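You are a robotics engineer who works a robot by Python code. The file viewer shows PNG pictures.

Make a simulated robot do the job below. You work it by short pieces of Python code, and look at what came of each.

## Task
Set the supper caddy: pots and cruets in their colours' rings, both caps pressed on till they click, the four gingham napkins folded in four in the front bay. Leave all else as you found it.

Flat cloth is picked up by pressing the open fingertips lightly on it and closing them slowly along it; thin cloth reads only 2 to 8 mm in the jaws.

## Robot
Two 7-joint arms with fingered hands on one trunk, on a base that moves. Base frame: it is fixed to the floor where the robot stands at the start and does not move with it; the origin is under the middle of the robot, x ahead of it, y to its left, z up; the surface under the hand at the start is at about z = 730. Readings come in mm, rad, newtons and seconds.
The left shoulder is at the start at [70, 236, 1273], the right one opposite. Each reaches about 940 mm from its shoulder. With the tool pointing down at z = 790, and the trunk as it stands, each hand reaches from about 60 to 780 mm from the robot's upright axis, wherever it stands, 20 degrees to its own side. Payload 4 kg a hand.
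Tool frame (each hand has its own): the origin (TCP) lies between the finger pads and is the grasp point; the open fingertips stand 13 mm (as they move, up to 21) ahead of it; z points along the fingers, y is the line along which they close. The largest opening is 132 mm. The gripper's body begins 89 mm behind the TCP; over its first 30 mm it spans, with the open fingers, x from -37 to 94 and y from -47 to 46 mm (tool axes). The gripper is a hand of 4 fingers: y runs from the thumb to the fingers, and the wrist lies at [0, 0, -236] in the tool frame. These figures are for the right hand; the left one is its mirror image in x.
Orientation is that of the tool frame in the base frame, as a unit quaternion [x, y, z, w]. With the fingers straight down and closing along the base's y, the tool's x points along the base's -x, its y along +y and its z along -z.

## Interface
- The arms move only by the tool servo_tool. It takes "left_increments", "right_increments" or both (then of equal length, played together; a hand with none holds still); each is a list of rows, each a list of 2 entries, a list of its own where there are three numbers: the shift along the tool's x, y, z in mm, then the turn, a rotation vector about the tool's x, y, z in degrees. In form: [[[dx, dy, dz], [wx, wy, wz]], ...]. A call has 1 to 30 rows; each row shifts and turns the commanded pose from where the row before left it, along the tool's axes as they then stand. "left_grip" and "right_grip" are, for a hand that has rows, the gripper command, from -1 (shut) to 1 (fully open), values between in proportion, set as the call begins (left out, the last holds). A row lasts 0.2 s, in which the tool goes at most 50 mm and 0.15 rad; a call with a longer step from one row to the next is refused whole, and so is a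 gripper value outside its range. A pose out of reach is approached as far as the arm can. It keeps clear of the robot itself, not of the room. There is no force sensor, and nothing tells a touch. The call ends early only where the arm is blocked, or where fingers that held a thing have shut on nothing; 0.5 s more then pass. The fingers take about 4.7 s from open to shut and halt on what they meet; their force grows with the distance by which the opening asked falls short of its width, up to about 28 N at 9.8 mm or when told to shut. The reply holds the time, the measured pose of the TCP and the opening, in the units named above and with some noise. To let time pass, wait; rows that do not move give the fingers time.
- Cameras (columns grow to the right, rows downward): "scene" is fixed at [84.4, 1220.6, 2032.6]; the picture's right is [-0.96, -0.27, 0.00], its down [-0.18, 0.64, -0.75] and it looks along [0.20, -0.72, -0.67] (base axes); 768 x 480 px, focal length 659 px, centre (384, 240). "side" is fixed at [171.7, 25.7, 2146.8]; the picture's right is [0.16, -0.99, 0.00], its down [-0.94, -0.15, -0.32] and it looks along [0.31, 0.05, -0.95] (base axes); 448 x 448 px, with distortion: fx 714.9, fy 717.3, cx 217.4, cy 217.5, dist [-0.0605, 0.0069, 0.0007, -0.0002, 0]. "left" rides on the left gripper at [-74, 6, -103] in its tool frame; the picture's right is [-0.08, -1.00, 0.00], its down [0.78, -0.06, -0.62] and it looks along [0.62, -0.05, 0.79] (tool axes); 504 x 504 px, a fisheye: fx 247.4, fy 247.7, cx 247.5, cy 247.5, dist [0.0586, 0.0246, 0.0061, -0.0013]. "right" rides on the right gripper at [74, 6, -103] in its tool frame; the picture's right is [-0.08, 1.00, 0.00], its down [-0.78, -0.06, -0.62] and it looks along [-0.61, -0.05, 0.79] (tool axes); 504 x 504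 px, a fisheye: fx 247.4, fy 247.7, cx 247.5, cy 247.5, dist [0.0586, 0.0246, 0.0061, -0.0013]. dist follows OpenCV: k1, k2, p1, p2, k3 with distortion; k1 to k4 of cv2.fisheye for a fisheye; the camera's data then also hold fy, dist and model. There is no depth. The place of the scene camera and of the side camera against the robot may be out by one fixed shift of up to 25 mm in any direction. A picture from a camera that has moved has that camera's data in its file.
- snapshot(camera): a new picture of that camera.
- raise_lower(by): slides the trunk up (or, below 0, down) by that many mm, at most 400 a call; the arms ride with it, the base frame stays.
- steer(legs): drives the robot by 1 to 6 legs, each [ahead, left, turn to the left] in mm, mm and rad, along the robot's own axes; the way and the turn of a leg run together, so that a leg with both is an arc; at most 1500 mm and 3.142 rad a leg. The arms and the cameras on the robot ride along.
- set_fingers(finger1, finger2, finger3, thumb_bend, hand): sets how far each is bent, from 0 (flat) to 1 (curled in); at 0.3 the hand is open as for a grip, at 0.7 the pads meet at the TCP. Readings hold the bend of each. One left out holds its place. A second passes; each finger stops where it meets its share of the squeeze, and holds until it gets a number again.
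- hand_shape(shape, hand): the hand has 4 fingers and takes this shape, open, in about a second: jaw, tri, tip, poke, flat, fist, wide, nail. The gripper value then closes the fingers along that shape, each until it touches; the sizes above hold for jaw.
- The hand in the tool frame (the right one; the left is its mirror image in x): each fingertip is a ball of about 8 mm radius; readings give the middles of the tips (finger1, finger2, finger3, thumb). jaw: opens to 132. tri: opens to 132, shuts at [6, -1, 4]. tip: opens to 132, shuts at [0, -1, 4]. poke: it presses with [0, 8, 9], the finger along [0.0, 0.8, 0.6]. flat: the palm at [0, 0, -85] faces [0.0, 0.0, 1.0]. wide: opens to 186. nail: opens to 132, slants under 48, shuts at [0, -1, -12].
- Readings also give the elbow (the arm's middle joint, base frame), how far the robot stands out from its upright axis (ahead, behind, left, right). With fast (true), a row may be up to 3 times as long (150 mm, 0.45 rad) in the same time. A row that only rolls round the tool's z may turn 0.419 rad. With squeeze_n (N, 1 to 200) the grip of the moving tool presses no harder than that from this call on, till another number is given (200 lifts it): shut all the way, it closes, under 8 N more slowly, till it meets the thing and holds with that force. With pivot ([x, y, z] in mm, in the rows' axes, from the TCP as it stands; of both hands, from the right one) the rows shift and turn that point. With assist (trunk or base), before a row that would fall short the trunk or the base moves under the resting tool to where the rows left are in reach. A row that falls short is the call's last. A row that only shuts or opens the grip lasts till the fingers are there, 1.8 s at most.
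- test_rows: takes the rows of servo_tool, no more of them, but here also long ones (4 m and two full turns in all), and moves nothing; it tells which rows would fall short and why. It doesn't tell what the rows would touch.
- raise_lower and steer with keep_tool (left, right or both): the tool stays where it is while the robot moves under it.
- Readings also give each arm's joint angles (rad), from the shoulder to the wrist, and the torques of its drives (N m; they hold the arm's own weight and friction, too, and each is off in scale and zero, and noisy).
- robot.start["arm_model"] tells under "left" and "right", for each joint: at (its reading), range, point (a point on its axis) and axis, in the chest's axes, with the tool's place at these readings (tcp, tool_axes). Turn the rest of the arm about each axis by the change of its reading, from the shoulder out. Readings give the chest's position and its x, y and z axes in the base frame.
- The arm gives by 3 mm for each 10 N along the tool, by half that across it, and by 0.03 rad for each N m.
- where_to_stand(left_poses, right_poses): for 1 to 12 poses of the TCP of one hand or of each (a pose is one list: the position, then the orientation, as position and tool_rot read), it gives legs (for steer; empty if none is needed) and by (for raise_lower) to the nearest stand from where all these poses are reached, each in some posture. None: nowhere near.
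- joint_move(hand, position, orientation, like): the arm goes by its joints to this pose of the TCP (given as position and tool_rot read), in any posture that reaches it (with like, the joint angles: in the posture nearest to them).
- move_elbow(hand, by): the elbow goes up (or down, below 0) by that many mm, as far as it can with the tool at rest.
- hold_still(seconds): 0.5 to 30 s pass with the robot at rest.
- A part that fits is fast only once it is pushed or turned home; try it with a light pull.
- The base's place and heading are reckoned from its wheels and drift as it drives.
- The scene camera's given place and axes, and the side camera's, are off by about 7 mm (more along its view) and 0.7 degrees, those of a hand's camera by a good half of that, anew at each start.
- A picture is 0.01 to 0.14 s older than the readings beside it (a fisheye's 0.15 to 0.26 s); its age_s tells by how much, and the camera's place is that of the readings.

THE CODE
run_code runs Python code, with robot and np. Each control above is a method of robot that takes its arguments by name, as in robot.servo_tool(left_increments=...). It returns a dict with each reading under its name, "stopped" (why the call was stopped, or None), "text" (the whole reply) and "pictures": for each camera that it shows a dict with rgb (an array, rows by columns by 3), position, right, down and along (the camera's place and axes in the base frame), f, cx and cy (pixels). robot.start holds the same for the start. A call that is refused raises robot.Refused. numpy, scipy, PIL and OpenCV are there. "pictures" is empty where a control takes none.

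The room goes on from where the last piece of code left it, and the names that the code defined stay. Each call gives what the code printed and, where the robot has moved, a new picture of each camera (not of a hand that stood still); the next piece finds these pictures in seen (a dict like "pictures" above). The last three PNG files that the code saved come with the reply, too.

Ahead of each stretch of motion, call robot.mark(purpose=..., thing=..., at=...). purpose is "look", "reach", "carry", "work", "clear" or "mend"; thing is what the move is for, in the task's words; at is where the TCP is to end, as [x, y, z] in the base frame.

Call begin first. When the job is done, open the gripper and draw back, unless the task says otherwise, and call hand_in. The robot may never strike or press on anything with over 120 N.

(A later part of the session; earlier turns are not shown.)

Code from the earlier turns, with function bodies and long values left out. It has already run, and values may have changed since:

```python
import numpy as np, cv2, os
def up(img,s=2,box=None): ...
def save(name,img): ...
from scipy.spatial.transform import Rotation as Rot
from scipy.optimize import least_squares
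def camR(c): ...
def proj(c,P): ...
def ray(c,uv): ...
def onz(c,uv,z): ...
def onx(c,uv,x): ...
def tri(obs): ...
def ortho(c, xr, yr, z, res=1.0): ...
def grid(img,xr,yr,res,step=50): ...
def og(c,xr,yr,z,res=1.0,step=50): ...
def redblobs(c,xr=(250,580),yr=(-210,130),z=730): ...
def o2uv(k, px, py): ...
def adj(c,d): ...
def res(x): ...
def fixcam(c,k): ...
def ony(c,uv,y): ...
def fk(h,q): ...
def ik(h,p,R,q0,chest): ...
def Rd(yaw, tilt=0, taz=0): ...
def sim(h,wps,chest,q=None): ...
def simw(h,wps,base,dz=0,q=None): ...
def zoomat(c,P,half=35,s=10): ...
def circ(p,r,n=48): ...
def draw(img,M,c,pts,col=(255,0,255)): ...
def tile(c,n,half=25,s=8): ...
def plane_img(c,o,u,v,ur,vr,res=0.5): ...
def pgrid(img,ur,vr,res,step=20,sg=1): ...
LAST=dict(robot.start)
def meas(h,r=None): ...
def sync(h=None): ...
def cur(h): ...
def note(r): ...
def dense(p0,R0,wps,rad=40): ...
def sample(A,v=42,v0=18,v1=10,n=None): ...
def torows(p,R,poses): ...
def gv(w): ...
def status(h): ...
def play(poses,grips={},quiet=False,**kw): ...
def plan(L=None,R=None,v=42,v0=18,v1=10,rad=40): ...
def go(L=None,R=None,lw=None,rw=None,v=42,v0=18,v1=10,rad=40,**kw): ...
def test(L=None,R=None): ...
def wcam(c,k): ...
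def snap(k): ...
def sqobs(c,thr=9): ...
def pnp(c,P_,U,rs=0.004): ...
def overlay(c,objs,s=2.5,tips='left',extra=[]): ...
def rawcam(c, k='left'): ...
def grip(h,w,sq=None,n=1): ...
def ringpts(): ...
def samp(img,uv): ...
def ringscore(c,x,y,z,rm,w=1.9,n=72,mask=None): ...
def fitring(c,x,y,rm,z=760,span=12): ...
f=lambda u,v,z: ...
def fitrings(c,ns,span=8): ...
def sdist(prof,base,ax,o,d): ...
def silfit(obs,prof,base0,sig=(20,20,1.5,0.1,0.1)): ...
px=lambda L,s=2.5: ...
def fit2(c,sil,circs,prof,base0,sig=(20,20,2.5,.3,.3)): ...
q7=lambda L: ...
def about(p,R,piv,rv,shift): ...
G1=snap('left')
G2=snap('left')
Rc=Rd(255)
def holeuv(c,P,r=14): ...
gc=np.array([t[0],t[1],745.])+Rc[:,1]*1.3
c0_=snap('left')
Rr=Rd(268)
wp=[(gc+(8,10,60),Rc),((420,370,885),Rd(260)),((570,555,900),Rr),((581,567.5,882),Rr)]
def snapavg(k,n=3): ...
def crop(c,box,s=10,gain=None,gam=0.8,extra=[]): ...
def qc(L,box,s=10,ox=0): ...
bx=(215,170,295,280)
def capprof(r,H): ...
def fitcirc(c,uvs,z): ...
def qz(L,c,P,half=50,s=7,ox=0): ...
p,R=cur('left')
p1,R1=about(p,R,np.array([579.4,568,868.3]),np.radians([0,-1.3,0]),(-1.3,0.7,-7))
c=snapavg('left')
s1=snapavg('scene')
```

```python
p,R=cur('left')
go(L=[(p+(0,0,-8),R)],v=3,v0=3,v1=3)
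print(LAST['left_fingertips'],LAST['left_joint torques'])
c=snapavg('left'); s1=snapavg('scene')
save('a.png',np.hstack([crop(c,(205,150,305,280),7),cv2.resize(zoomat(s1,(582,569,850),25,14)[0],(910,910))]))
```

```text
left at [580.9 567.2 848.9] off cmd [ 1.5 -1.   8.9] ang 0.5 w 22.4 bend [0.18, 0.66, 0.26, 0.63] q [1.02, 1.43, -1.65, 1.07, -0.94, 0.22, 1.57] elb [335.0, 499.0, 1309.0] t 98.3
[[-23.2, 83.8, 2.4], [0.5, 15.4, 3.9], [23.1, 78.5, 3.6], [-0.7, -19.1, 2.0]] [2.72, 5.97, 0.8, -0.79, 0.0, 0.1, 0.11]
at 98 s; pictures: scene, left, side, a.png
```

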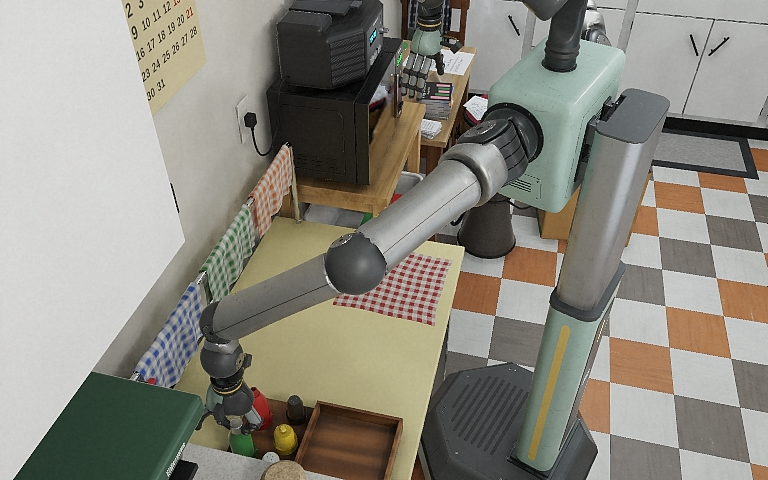

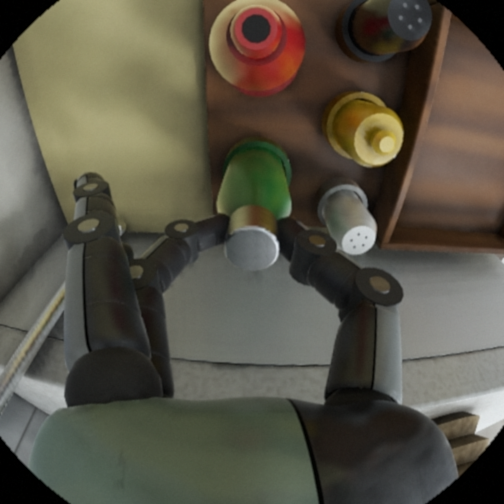

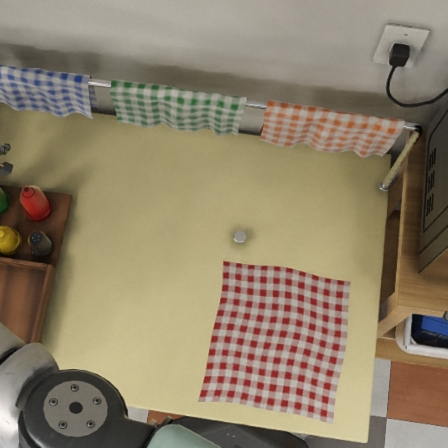

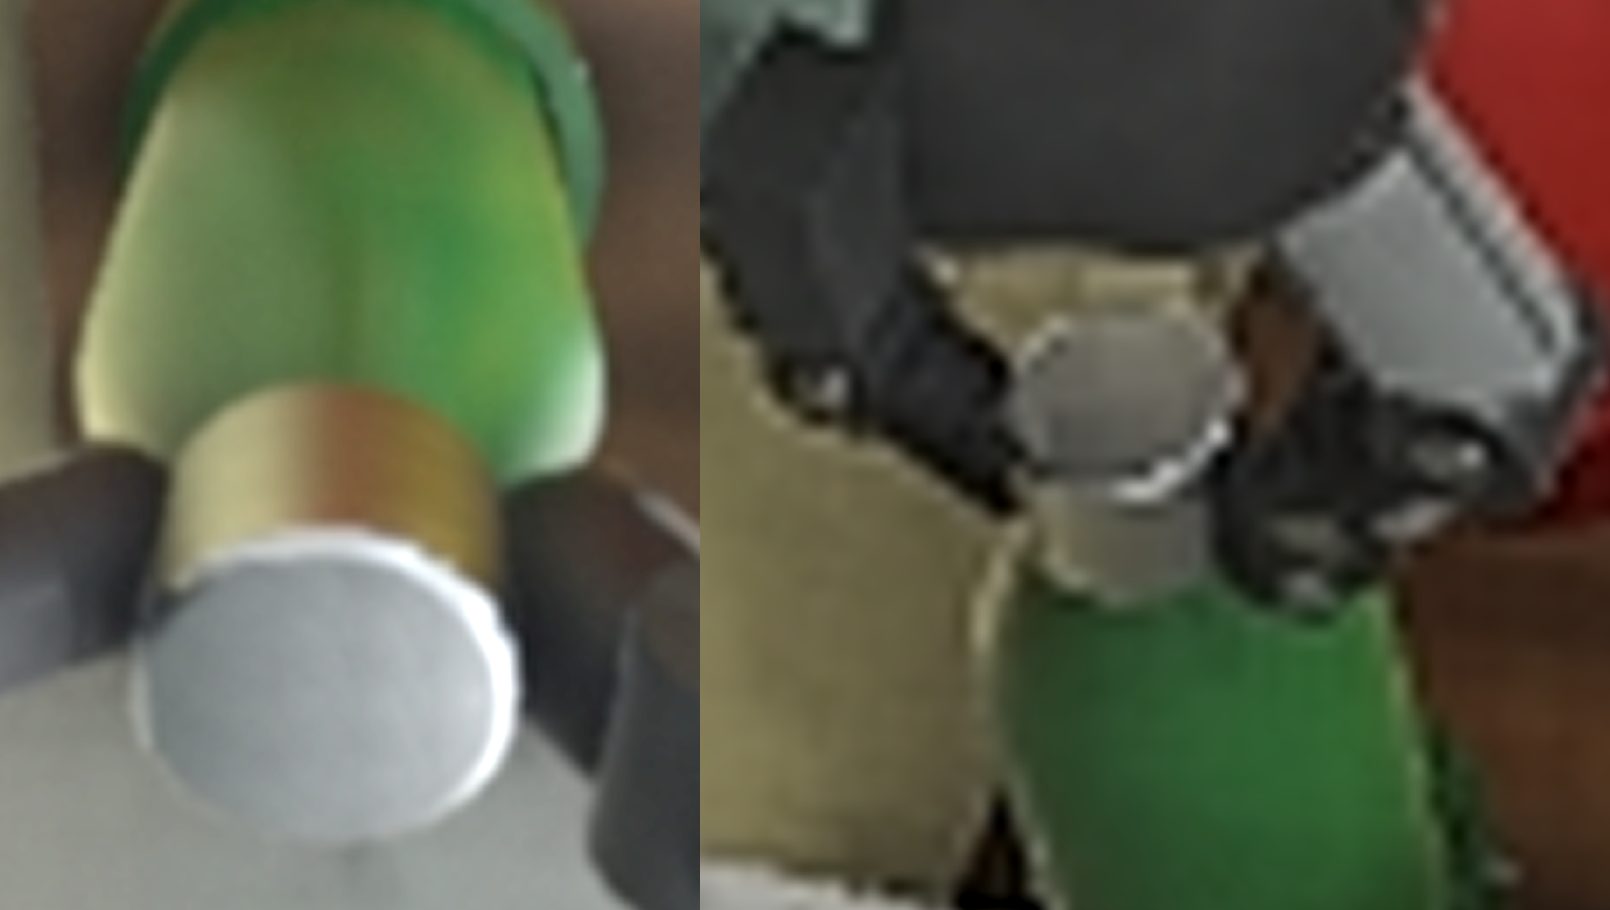

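```python
PB=c
p,R=cur('left')
go(L=[(np.array([p[0]+0.7,p[1]-0.5,857.5]),R)],v=6,v0=6,v1=4)
c=snapavg('left'); s2=snapavg('scene')
save('a.png',np.hstack([crop(PB,(205,120,305,280),6),crop(c,(205,120,305,280),6)]))
save('b.png',np.hstack([zoomat(s1,(582,569,820),35,10)[0],zoomat(s2,(582,569,820),35,10)[0]]))
```

```text
left at [580.3 566.9 856.7] off cmd [ 0.2 -0.8 -0.8] ang 0.5 w 22.0 bend [0.18, 0.66, 0.26, 0.63] q [1.03, 1.45, -1.64, 1.1, -0.97, 0.21, 1.56] elb [330.0, 503.0, 1314.0] t 99.4
at 99 s; pictures: scene, left, side, a.png, b.png
```

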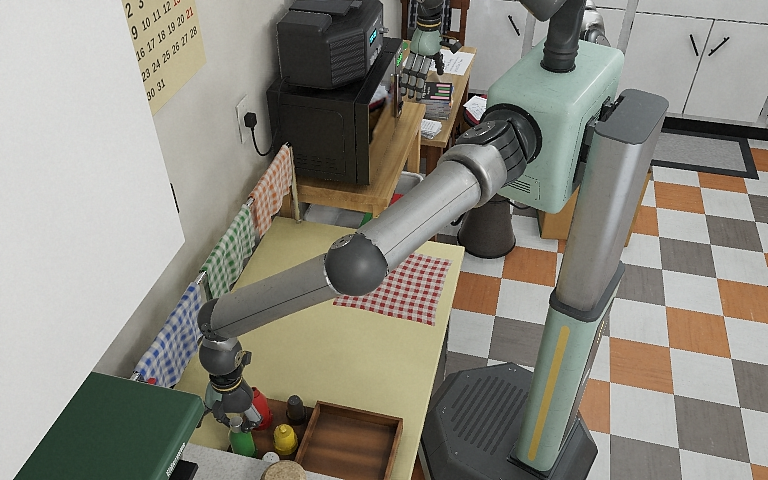

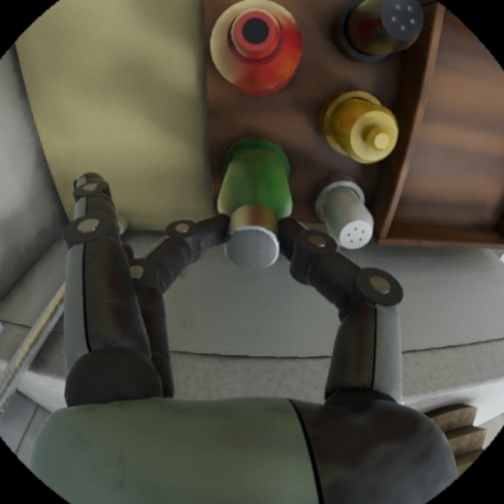

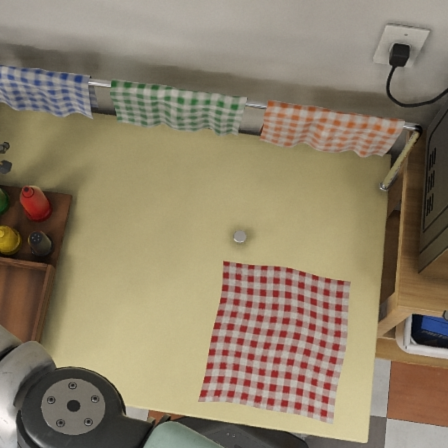

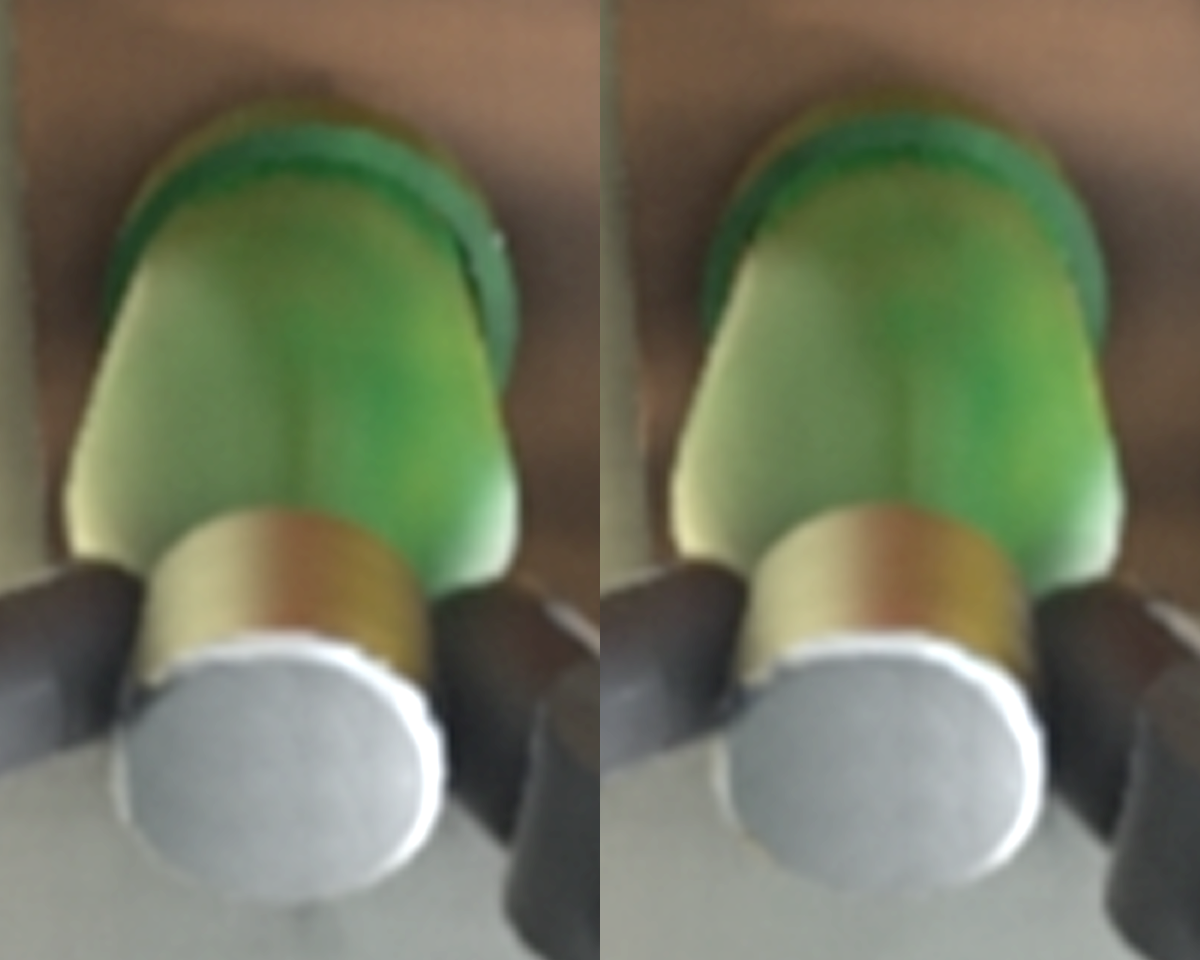

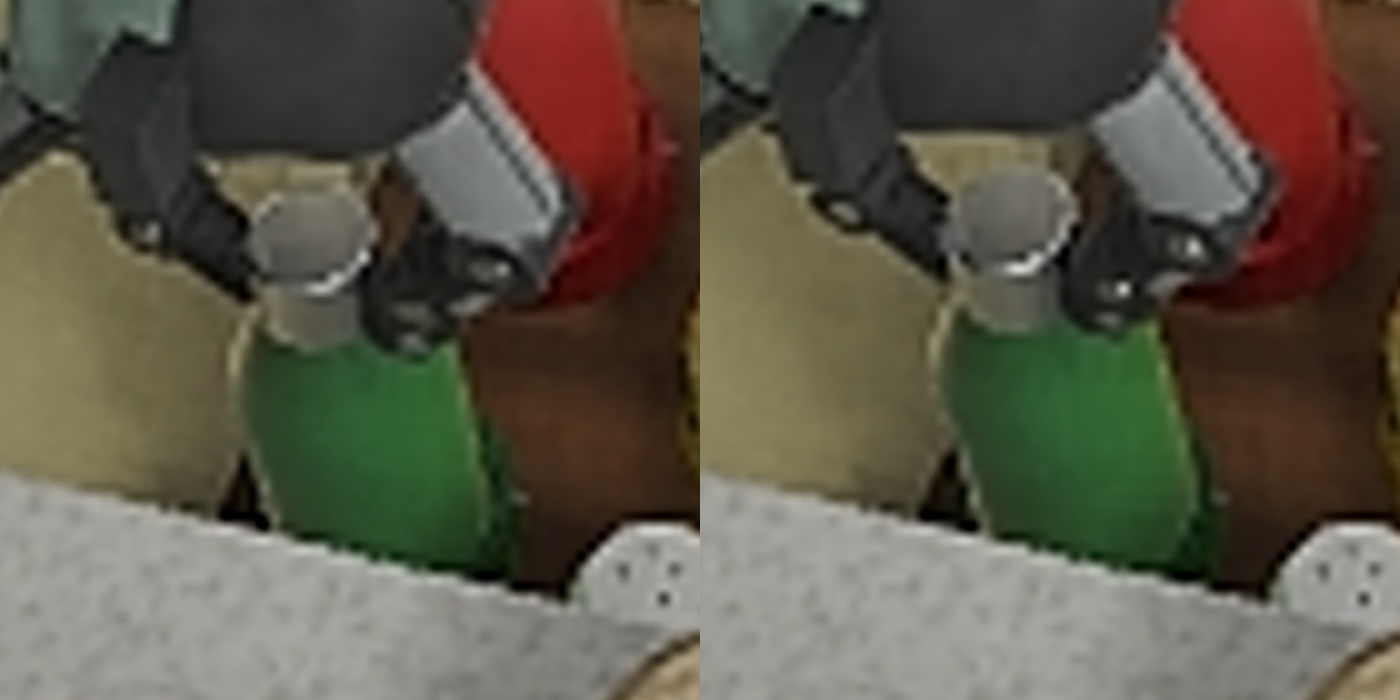

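```python
p,R=cur('left')
go(L=[(p+(0.3,0.4,-8),R)],v=4,v0=4,v1=3)
robot.mark(purpose='clear',thing='cap on the green cruet',at=[577,575,895])
grip('left',50)
p,R=cur('left')
Ra=Rd(225); ga=np.array([596,64.5,744.])
wp=[(p+(0,0,50),R),((540,480,905),Rd(262)),((580,130,850),Ra),(ga+(0,0,65),Ra),(ga+(0,0,40),Ra)]
test(L=wp+[(ga,Ra)])
robot.mark(purpose='reach',thing='second cap',at=[594,71,743])
go(L=wp,rad=25)
c=snapavg('left')
save('a.png',overlay(c,['capA'],4)[500:1300,600:1500])
s1=snapavg('scene'); save('b.png',zoomat(s1,(560,520,820),50,9)[0])
```

```text
left at [581.7 566.9 850.2] off cmd [ 1.3 -1.2  0.7] ang 0.3 w 22.0 bend [0.18, 0.66, 0.26, 0.63] q [1.09, 1.44, -1.74, 1.08, -0.94, 0.23, 1.58] elb [335.0, 500.0, 1313.0] t 100.7
left grip -> 50.4 [0.04, 0.55, 0.03, 0.55] None t 102.4
every row is in reach
left fingertips at the last pose, as now bent (base frame): [[646.0, -16.0, 752.0], [615.0, 48.0, 738.0], [679.0, 16.0, 752.0], [568.0, 95.0, 738.0]]
left at [595.6  62.8 783.8] off cmd [-0.4 -1.7 -0.2] ang 0.3 w 50.4 bend [0.02, 0.55, 0.03, 0.55] q [1.14, 0.66, -1.71, 1.4, -1.1, -0.27, 1.8] elb [475.0, 295.0, 1227.0] t 106.2
at 106 s; pictures: scene, left, side, a.png, b.png
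```

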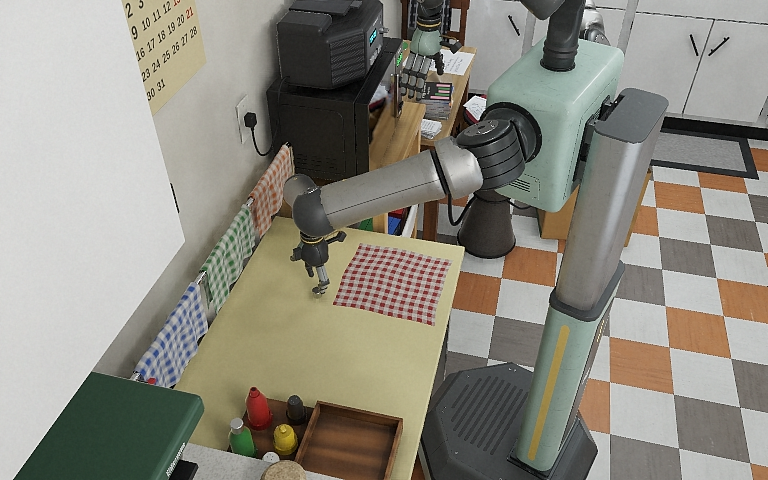

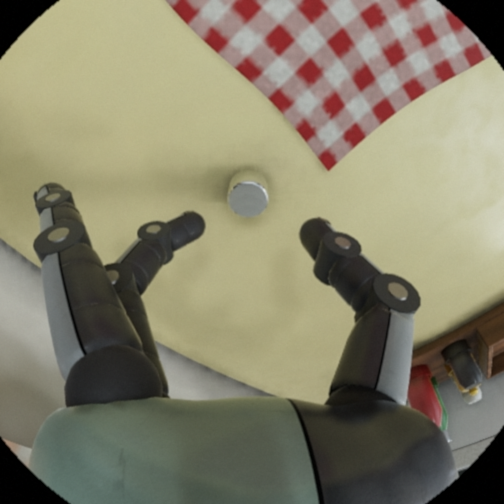

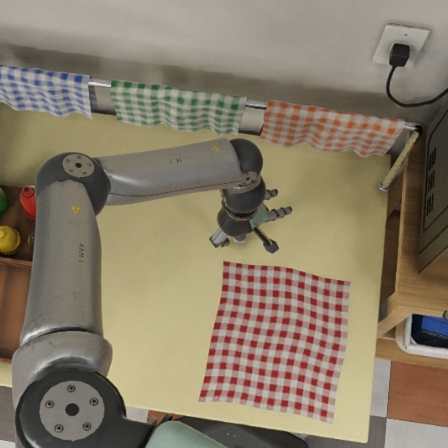

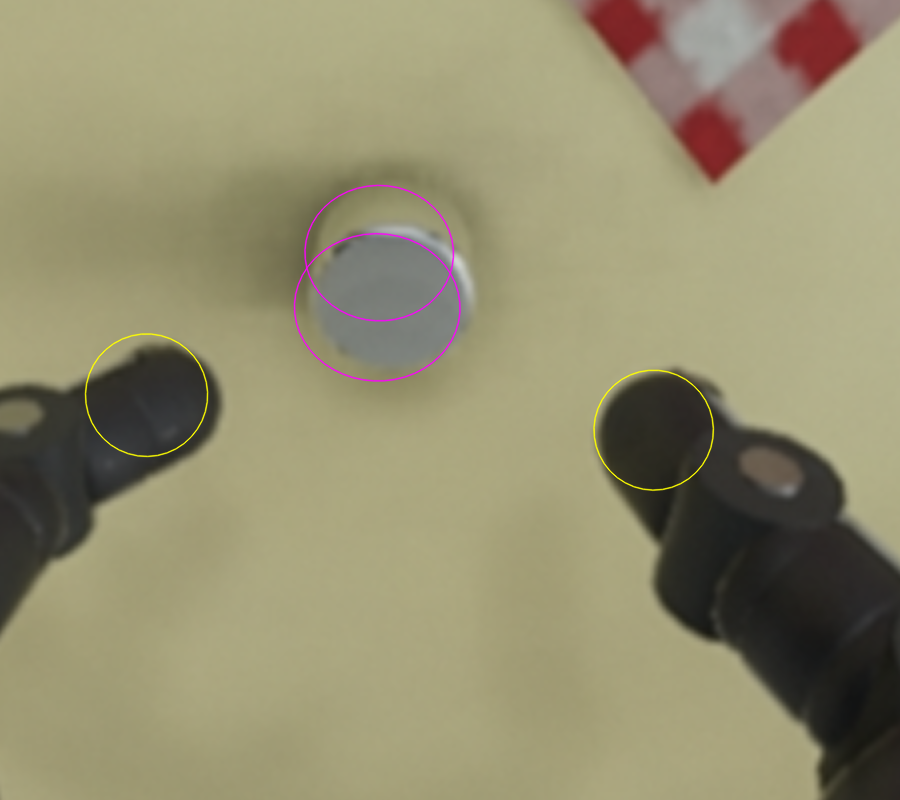

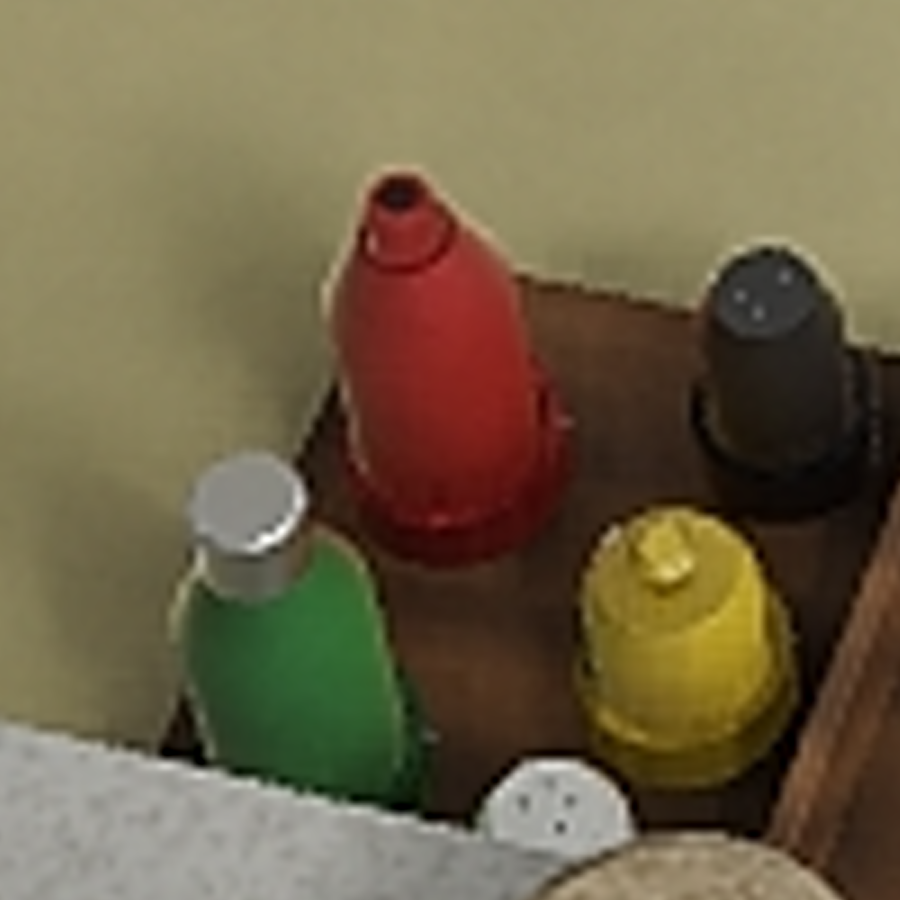

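```python
t=onz(c,px([(991,797)],4)[0],748); print(t)
ga=np.array([t[0],t[1],745.5])+Ra[:,1]*1.3+np.array([0,0.8,0])
go(L=[(ga,Ra)],v=18,v0=12,v1=6)
grip('left',0,200); print(LAST['left_fingertips'])
assert LAST['left_gripper_width']>15
robot.mark(purpose='carry',thing='second cap',at=[580,485,860])
Rr=Rd(262)
go(L=[(ga+(0,8,60),Ra),((585,330,895),Rd(250)),((583,470,902),Rr),((583,478,881),Rr)],v=40,rad=30)
c=snapavg('left'); print(LAST['left_fingertips'])
save('a.png',crop(c,bx))
```

```text
[595.   61.9 748. ]
left at [595.5  60.1 745.3] off cmd [-0.4 -1.7 -0.2] ang 0.3 w 50.4 bend [0.02, 0.55, 0.03, 0.55] q [1.08, 0.61, -1.73, 1.28, -1.02, -0.26, 1.73] elb [470.0, 279.0, 1206.0] t 107.6
left grip -> 22.0 [0.15, 0.65, 0.12, 0.63] None t 109.5
[[-23.3, 88.0, -0.9], [-0.4, 16.8, 3.7], [23.3, 92.3, -3.3], [0.1, -18.8, 3.5]]
left at [584.  477.5 880.6] off cmd [ 1.  -0.5 -0.4] ang 0.5 w 21.6 bend [0.16, 0.64, 0.26, 0.63] q [1.13, 1.48, -1.61, 1.4, -1.09, 0.03, 1.67] elb [327.0, 505.0, 1324.0] t 113.6
[[-22.9, 86.7, 0.6], [0.0, 17.9, 5.2], [23.6, 78.1, 4.0], [-0.3, -20.5, 3.4]]
at 114 s; pictures: scene, left, side, a.png
```

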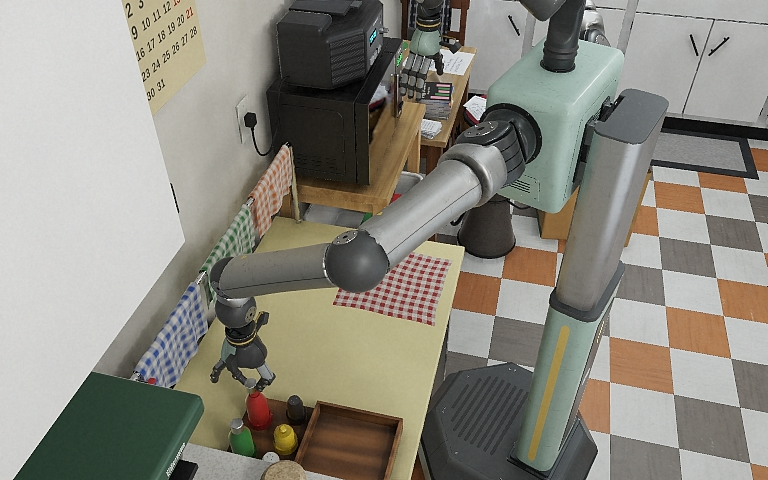

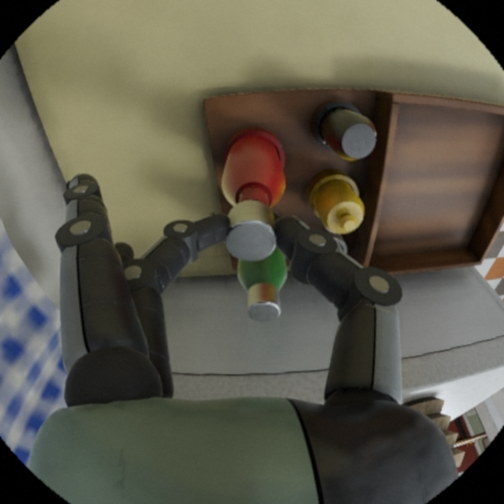

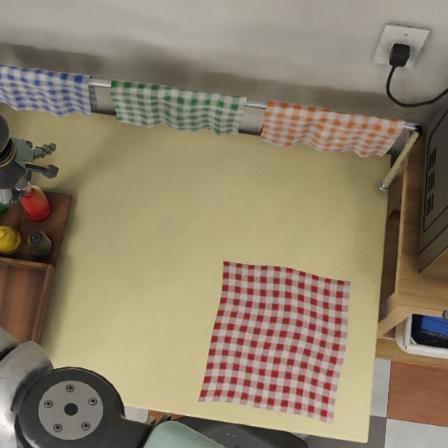

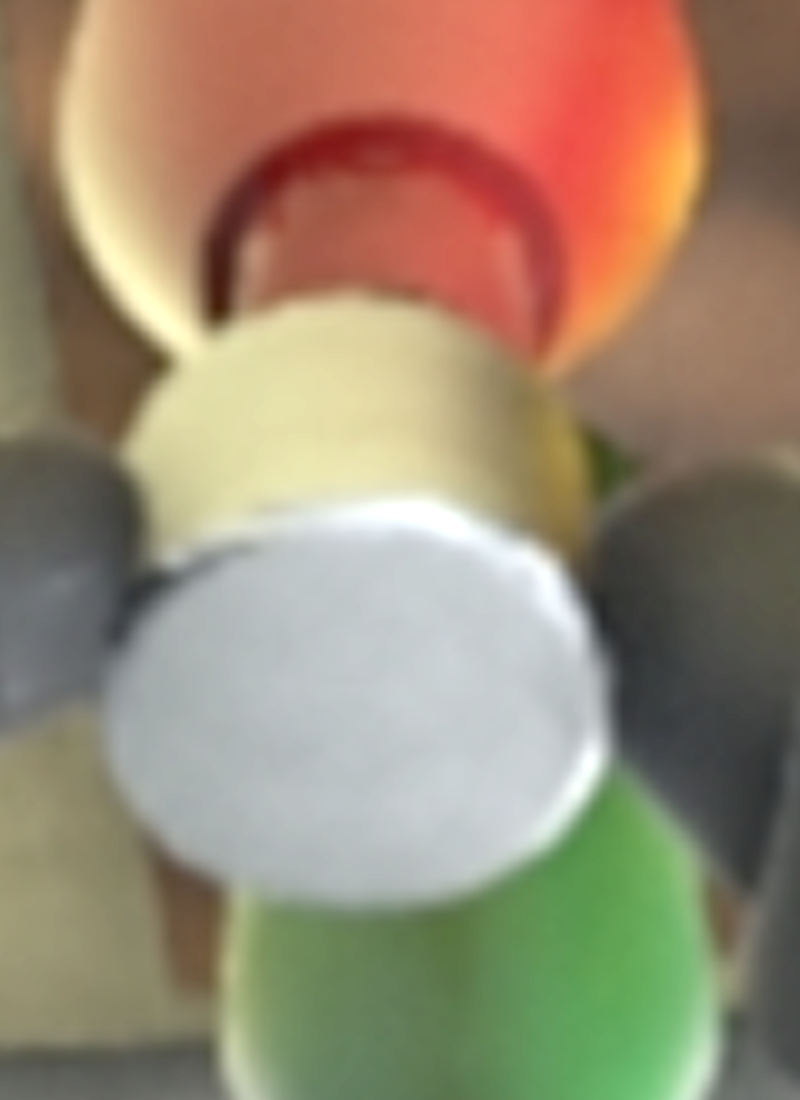

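```python
r_,H=13,21
b,ax=fit2(c,qc([(355,291),(200,350),(520,360),(122,460),(590,480),(613,700),(103,715),(360,911),(170,850),(540,855)],bx),[(H-1.3,r_,qc([(380,495),(230,522),(540,548)],bx))],capprof(r_,H),np.array([582,479,867.]),(20,20,10,.3,.3))
for z in (840,842,844): print(z,fitcirc(c,qc([(385,115),(200,285),(570,285),(255,168),(515,168)],bx),z))
```

```text
base [582.7 480.  865.5] tilt [-0.2  1. ] cost 1.8 res [ 0.2 -0.1 -0.2  0.2  0.2 -0.4 -0.3 -0.   0.   0.1 -0.   0.   0.1]
840 [580.5 479.7  11.9]
842 [580.4 478.7  11.7]
844 [580.4 477.7  11.6]
at 114 s; pictures: none, as the robot has not moved
```

```python
robot.mark(purpose='work',thing='cap on the red cruet',at=[579,483,855])
p,R=cur('left')
p1=p+(-2.3,-1.1,-5)
go(L=[(p1,R),(np.array([p1[0],p1[1],846.]),R)],v=5,v0=4,v1=3,rad=1)
print(LAST['left_fingertips'],LAST['left_joint torques'])
PB=snapavg('left'); s1=snapavg('scene')
save('a.png',np.hstack([crop(PB,(205,150,305,280),7),cv2.resize(zoomat(s1,(583,479,850),25,14)[0],(910,910))]))
```

```text
STOPPED stopped in row 8 (left hand): the held thing left the tool; the commanded pose is now the measured one
clock: 116.0
left_position: [578.7, 481.3, 845.8]
left_tool_rot: [0.757, 0.653, -0.001, 0.002]
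left_gripper_width: 9.6
left_shape: tip
left_bend: [0.06, 0.71, 0.04, 0.65]
left_fingertips: [[-22.1, 97.9, -6.7], [-0.1, 4.1, 3.1], [22.8, 99.7, -9.9], [-0.5, -16.2, 2.4]]
left_joint angles: [1.056, 1.429, -1.63, 1.346, -0.995, 0.056, 1.676]
left_joint torques: [9.83, 10.29, 6.63, -1.88, 0.16, -0.2, 0.13]
left_elbow: [337.2, 499.0, 1312.0]
right_position: [397.4, -317.1, 1208.6]
right_tool_rot: [0.163, 0.987, 0.0, -0.001]
right_gripper_width: 132.0
right_shape: jaw
right_bend: [0.3, 0.3, 0.3, 0.3]
r
left at [581.2 474.6 846.8] off cmd [0. 0. 0.] ang 0.0 w 9.6 bend [0.06, 0.71, 0.04, 0.65] q [1.06, 1.43, -1.63, 1.35, -1.0, 0.06, 1.68] elb [337.0, 499.0, 1312.0] t 116.0
Traceback (most recent call last):
  File "code53", line 5, in <module>
    go(L=[(p1,R),(np.array([p1[0],p1[1],846.]),R)],v=5,v0=4,v1=3,rad=1)
    ~~^^^^^^^^^^^^^^^^^^^^^^^^^^^^^^^^^^^^^^^^^^^^^^^^^^^^^^^^^^^^^^^^^
  File "code10", line 82, in go
    return play(plan(L,R,v,v0,v1,rad),{'left':None if lw is None else gv(lw),'right':None if rw is None else gv(rw)},**kw)
  File "code10", line 68, in play
    raise RuntimeError('stopped')
RuntimeError: stopped
at 116 s; pictures: scene, left, side
```

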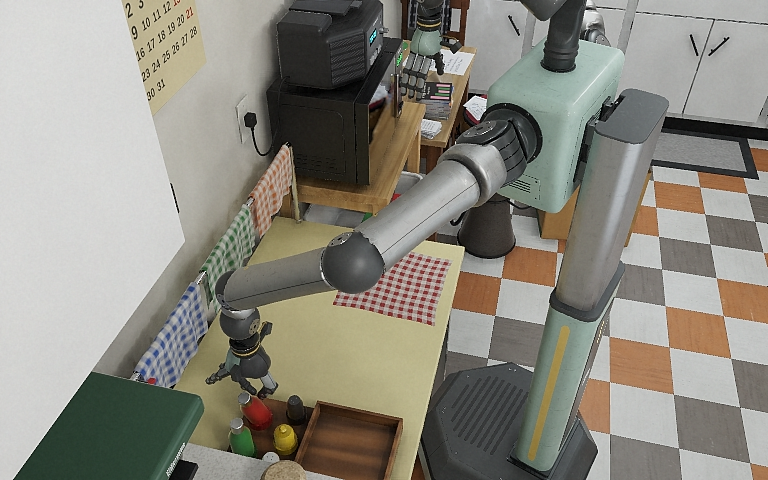

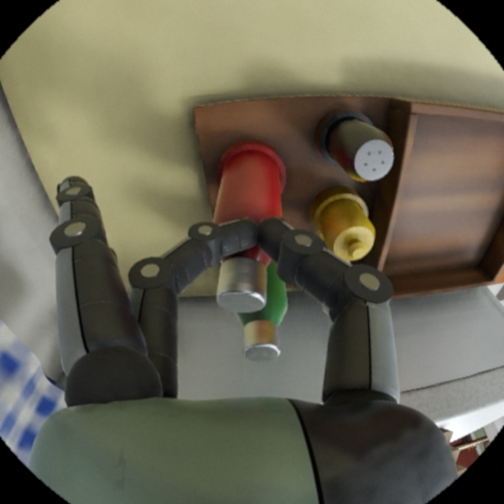

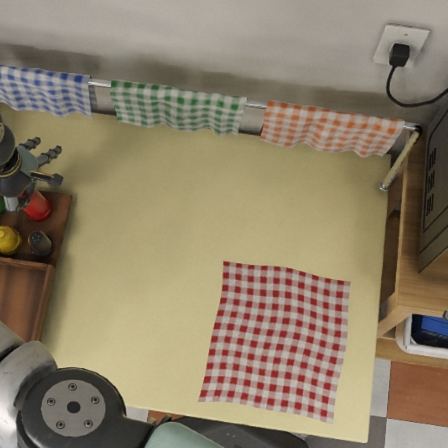

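```python
c=snapavg('left'); s1=snapavg('scene'); print(LAST['left_fingertips'])
save('a.png',np.hstack([crop(c,(180,120,330,370),4),cv2.resize(zoomat(s1,(583,479,820),35,14)[0],(1000,1000))]))
```

```text
[[-22.1, 97.9, -6.7], [-0.1, 4.1, 3.1], [22.8, 99.7, -9.9], [-0.5, -16.2, 2.4]]
at 116 s; pictures: a.png
```

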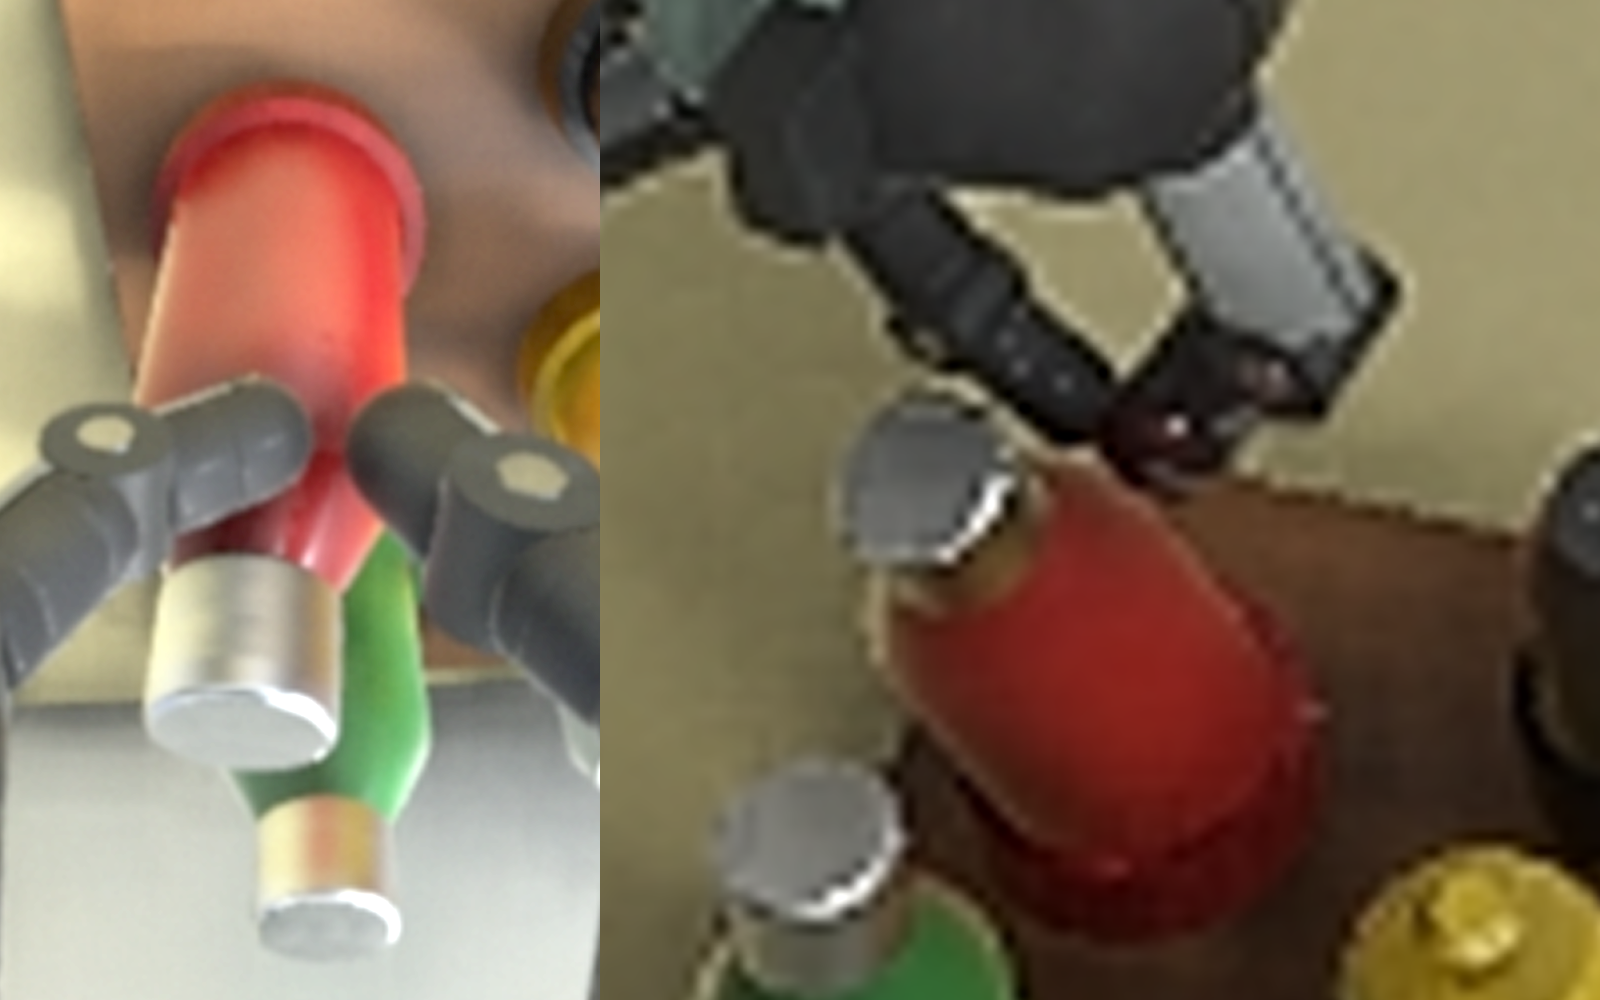

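```python
robot.mark(purpose='mend',thing='red cruet',at=[579,481,846])
grip('left',46)
note(robot.hold_still(seconds=1.0))
c=snapavg('left'); s1=snapavg('scene'); print(LAST['left_fingertips'])
save('a.png',np.hstack([crop(c,(180,120,330,370),4),cv2.resize(zoomat(s1,(583,479,820),35,14)[0],(1000,1000))]))
```

```text
left grip -> 48.4 [0.04, 0.56, 0.05, 0.55] None t 117.6
[[-22.9, 97.9, -8.0], [0.5, 31.2, 5.1], [23.4, 102.8, -11.5], [0.4, -32.8, 4.2]]
at 119 s; pictures: scene, left, side, a.png
```

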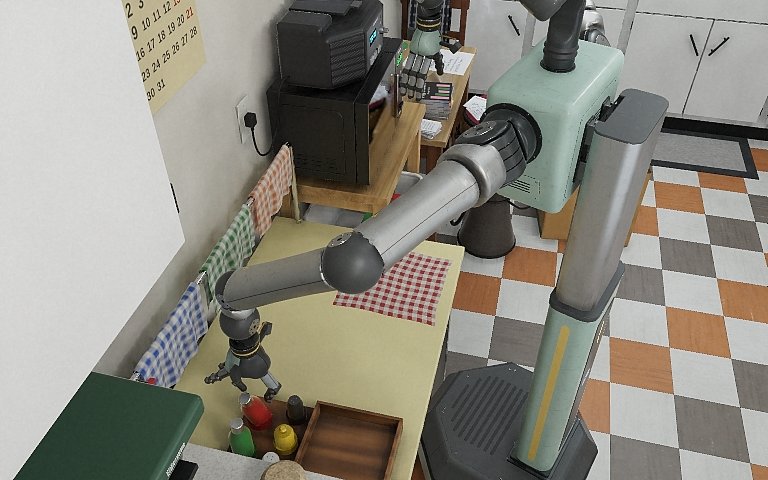

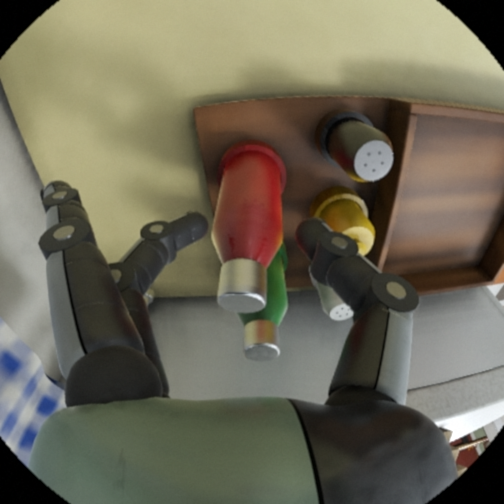

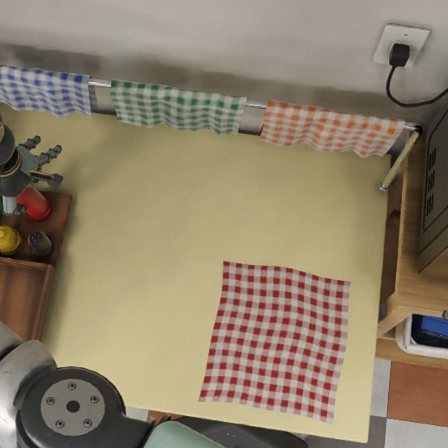

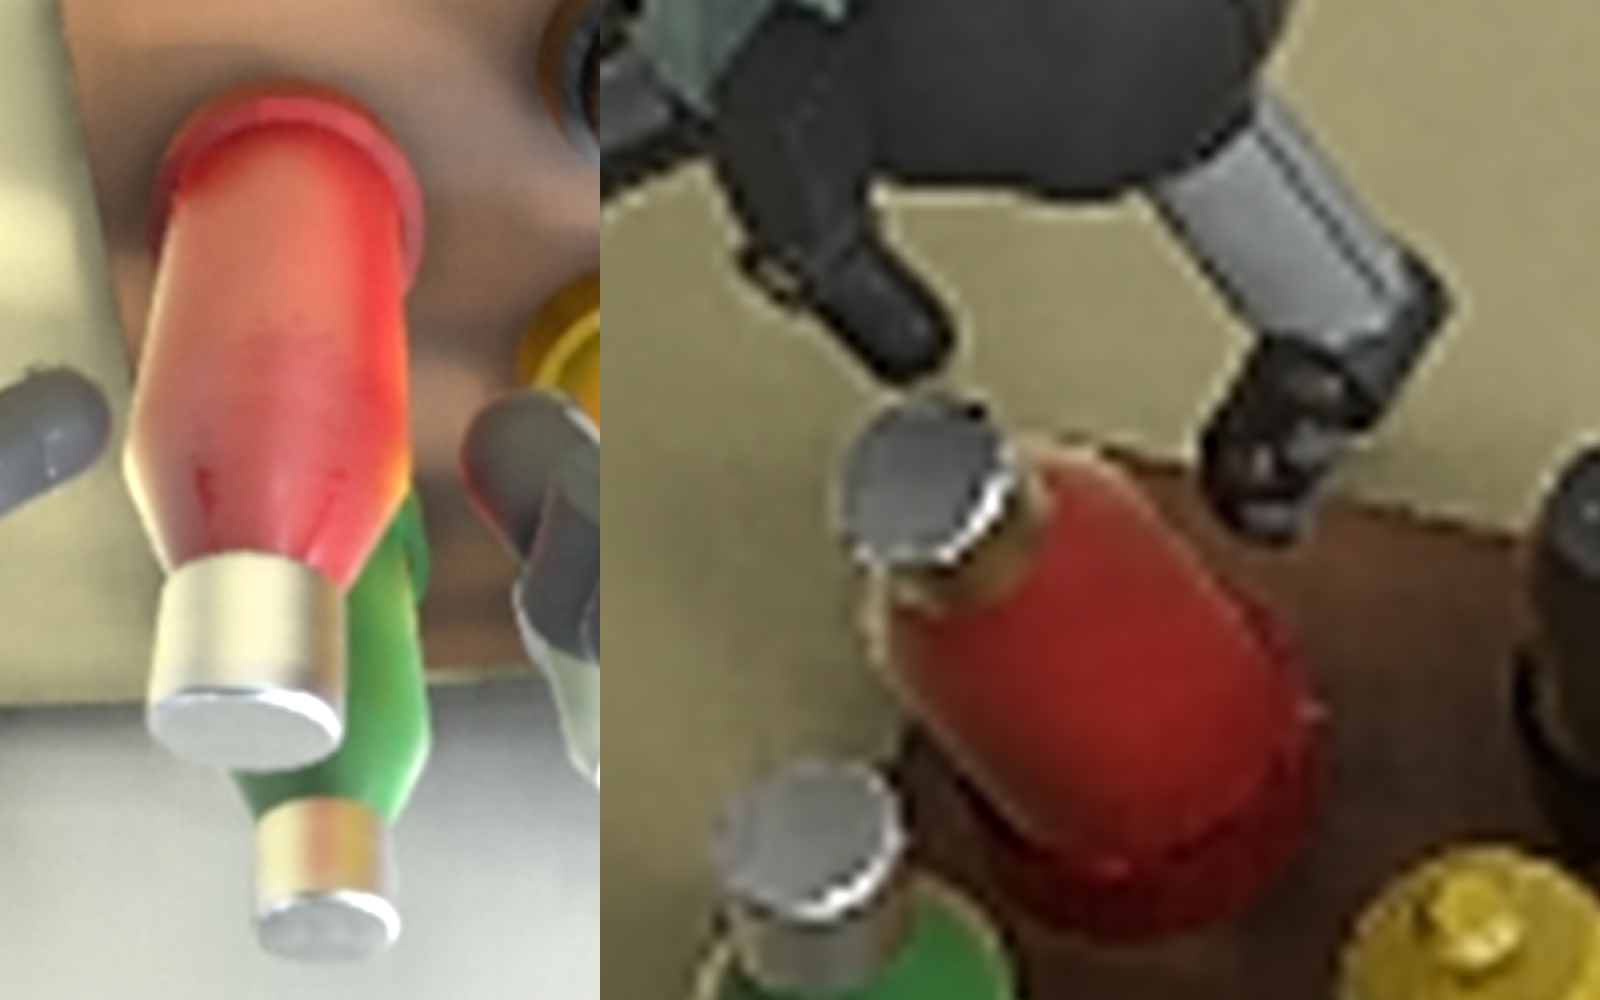

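```python
PC=[(0,20),(2,21.6),(75,21.6),(99,11.8),(99.1,13),(118.7,13),(120,11.7)]
bb=(180,120,330,370)
sil=qc([(165,250),(135,410),(125,460),(405,290),(411,440),(412,470),(160,590),(147,700),(346,600),(346,715),(245,770),(180,755),(315,755)],bb,4)
ctop=qc([(245,687),(190,692),(310,703)],bb,4); cbot=qc([(255,550),(200,556),(310,566)],bb,4)
b,ax=fit2(c,sil,[(118.7,13,ctop),(99.1,13,cbot)],PC,np.array([581,477,747.]),(5,5,4,1,1))
capc=b+ax*110; print('cap middle',capc,'top',b+ax*120, 'tool',meas('left')[0])
uv0=proj(s1,(583,479,820))[0]; uvs=uv0-35+np.array([928-600,480])/(1000/70)
uvl=qc([(246,727)],bb,4)[0]; print(tri([(c,uvl),(s1,uvs)]))
uvs=uv0-35+np.array([808-600,838])/(1000/70); print('green cap top',tri([(c,qc([(329,926)],bb,4)[0]),(s1,uvs)]))
```

```text
base [579.6 481.9 761. ] tilt [ 1.7 -4.1] cost 150.0 res [-0.3 -2.9  0.3 -0.1 -1.8  0.1 -3.2  2.6 -4.   2.3  5.9  5.9  5.1 -2.9 -0.6 -0.4 -5.5 -2.2 -2.6]
cap middle [582.8 474.1 870.7] top [583.1 473.4 880.7] tool [581.4 474.9 846.5]
(array([589.3, 509.4, 863.4]), [np.float64(1.915491992231237), np.float64(1.915491992231303)])
green cap top (array([580.5, 569.4, 861.6]), [np.float64(2.551944493883003), np.float64(2.5519444938831035)])
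at 119 s; pictures: none, as the robot has not moved
```

```python
def fit3(c,sil,circs,prof,base0,t0,sig=(5,5,4,.3,.3)):
    R_=[(c['position'],ray(c,uv)) for uv in sil]
    def f(v):
        ax=np.array([v[3]+t0[0],v[4]+t0[1],1.]); ax/=np.linalg.norm(ax); b=base0+v[:3]
        r=[sdist(prof,b,ax,o,d)/0.3 for o,d in R_]
        for h,rr,uvs in circs:
            for uv in uvs:
                d=ray(c,uv); o=c['position']; ce=b+ax*h; q=o+d*((ce-o)@ax)/(d@ax); r.append((np.linalg.norm(q-ce)-rr)/1.0)
        return np.concatenate([r,v/np.array(sig)])
    s=least_squares(f,np.zeros(5),x_scale=[1,1,1,.02,.02],loss='soft_l1')
    ax=np.array([s.x[3]+t0[0],s.x[4]+t0[1],1.]); ax/=np.linalg.norm(ax)
    print('base',base0+s.x[:3],'tilt',np.degrees(np.arctan(ax[:2]/ax[2])),'cost %.1f'%s.cost,'res',s.fun[:-5]*0.3)
    return base0+s.x[:3],ax
b,ax=fit3(c,sil,[(118.7,13,ctop),(99.1,13,cbot)],PC,np.array([581,477,747.]),(0.06,0.27))
print('cap middle',b+ax*110,'top',b+ax*120)
```

```text
base [576.7 469.8 754.3] tilt [ 5.4 17. ] cost 9.5 res [ 0.2 -0.3  0.6  0.1  0.3  0.5  0.3 -0.1 -0.3  0.1 -0.1 -0.1 -0.9  0.1 -0.2 -0.  -0.1 -0.1 -0.3]
cap middle [586.6 501.9 859. ] top [587.4 504.8 868.5]
at 119 s; pictures: none, as the robot has not moved
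```

```python
robot.mark(purpose='mend',thing='red cruet',at=[585,513,858])
capc=np.array([586.8,505,855.])
Rt=Rot.from_rotvec(np.cross([0,0,1.],ax)/np.linalg.norm(np.cross([0,0,1.],ax))*np.arccos(ax[2])).as_matrix()@Rd(262)
pt=capc-Rt@np.array([-1,-2,4.])
go(L=[(pt,Rt)],v=25,v0=16,v1=8)
c=snapavg('left'); save('a.png',crop(c,(195,170,315,290),8)); print(LAST['left_fingertips'])
```

```text
left at [589.  507.7 858.1] off cmd [-0.3  0.9 -0.3] ang 0.3 w 46.8 bend [0.05, 0.56, 0.0, 0.56] q [1.09, 1.22, -1.72, 0.68, -1.19, 0.62, 1.25] elb [388.0, 456.0, 1280.0] t 120.8
[[-22.9, 97.9, -8.0], [0.5, 31.2, 5.1], [23.4, 102.8, -11.5], [0.4, -32.8, 4.2]]
at 121 s; pictures: scene, left, side, a.png
```

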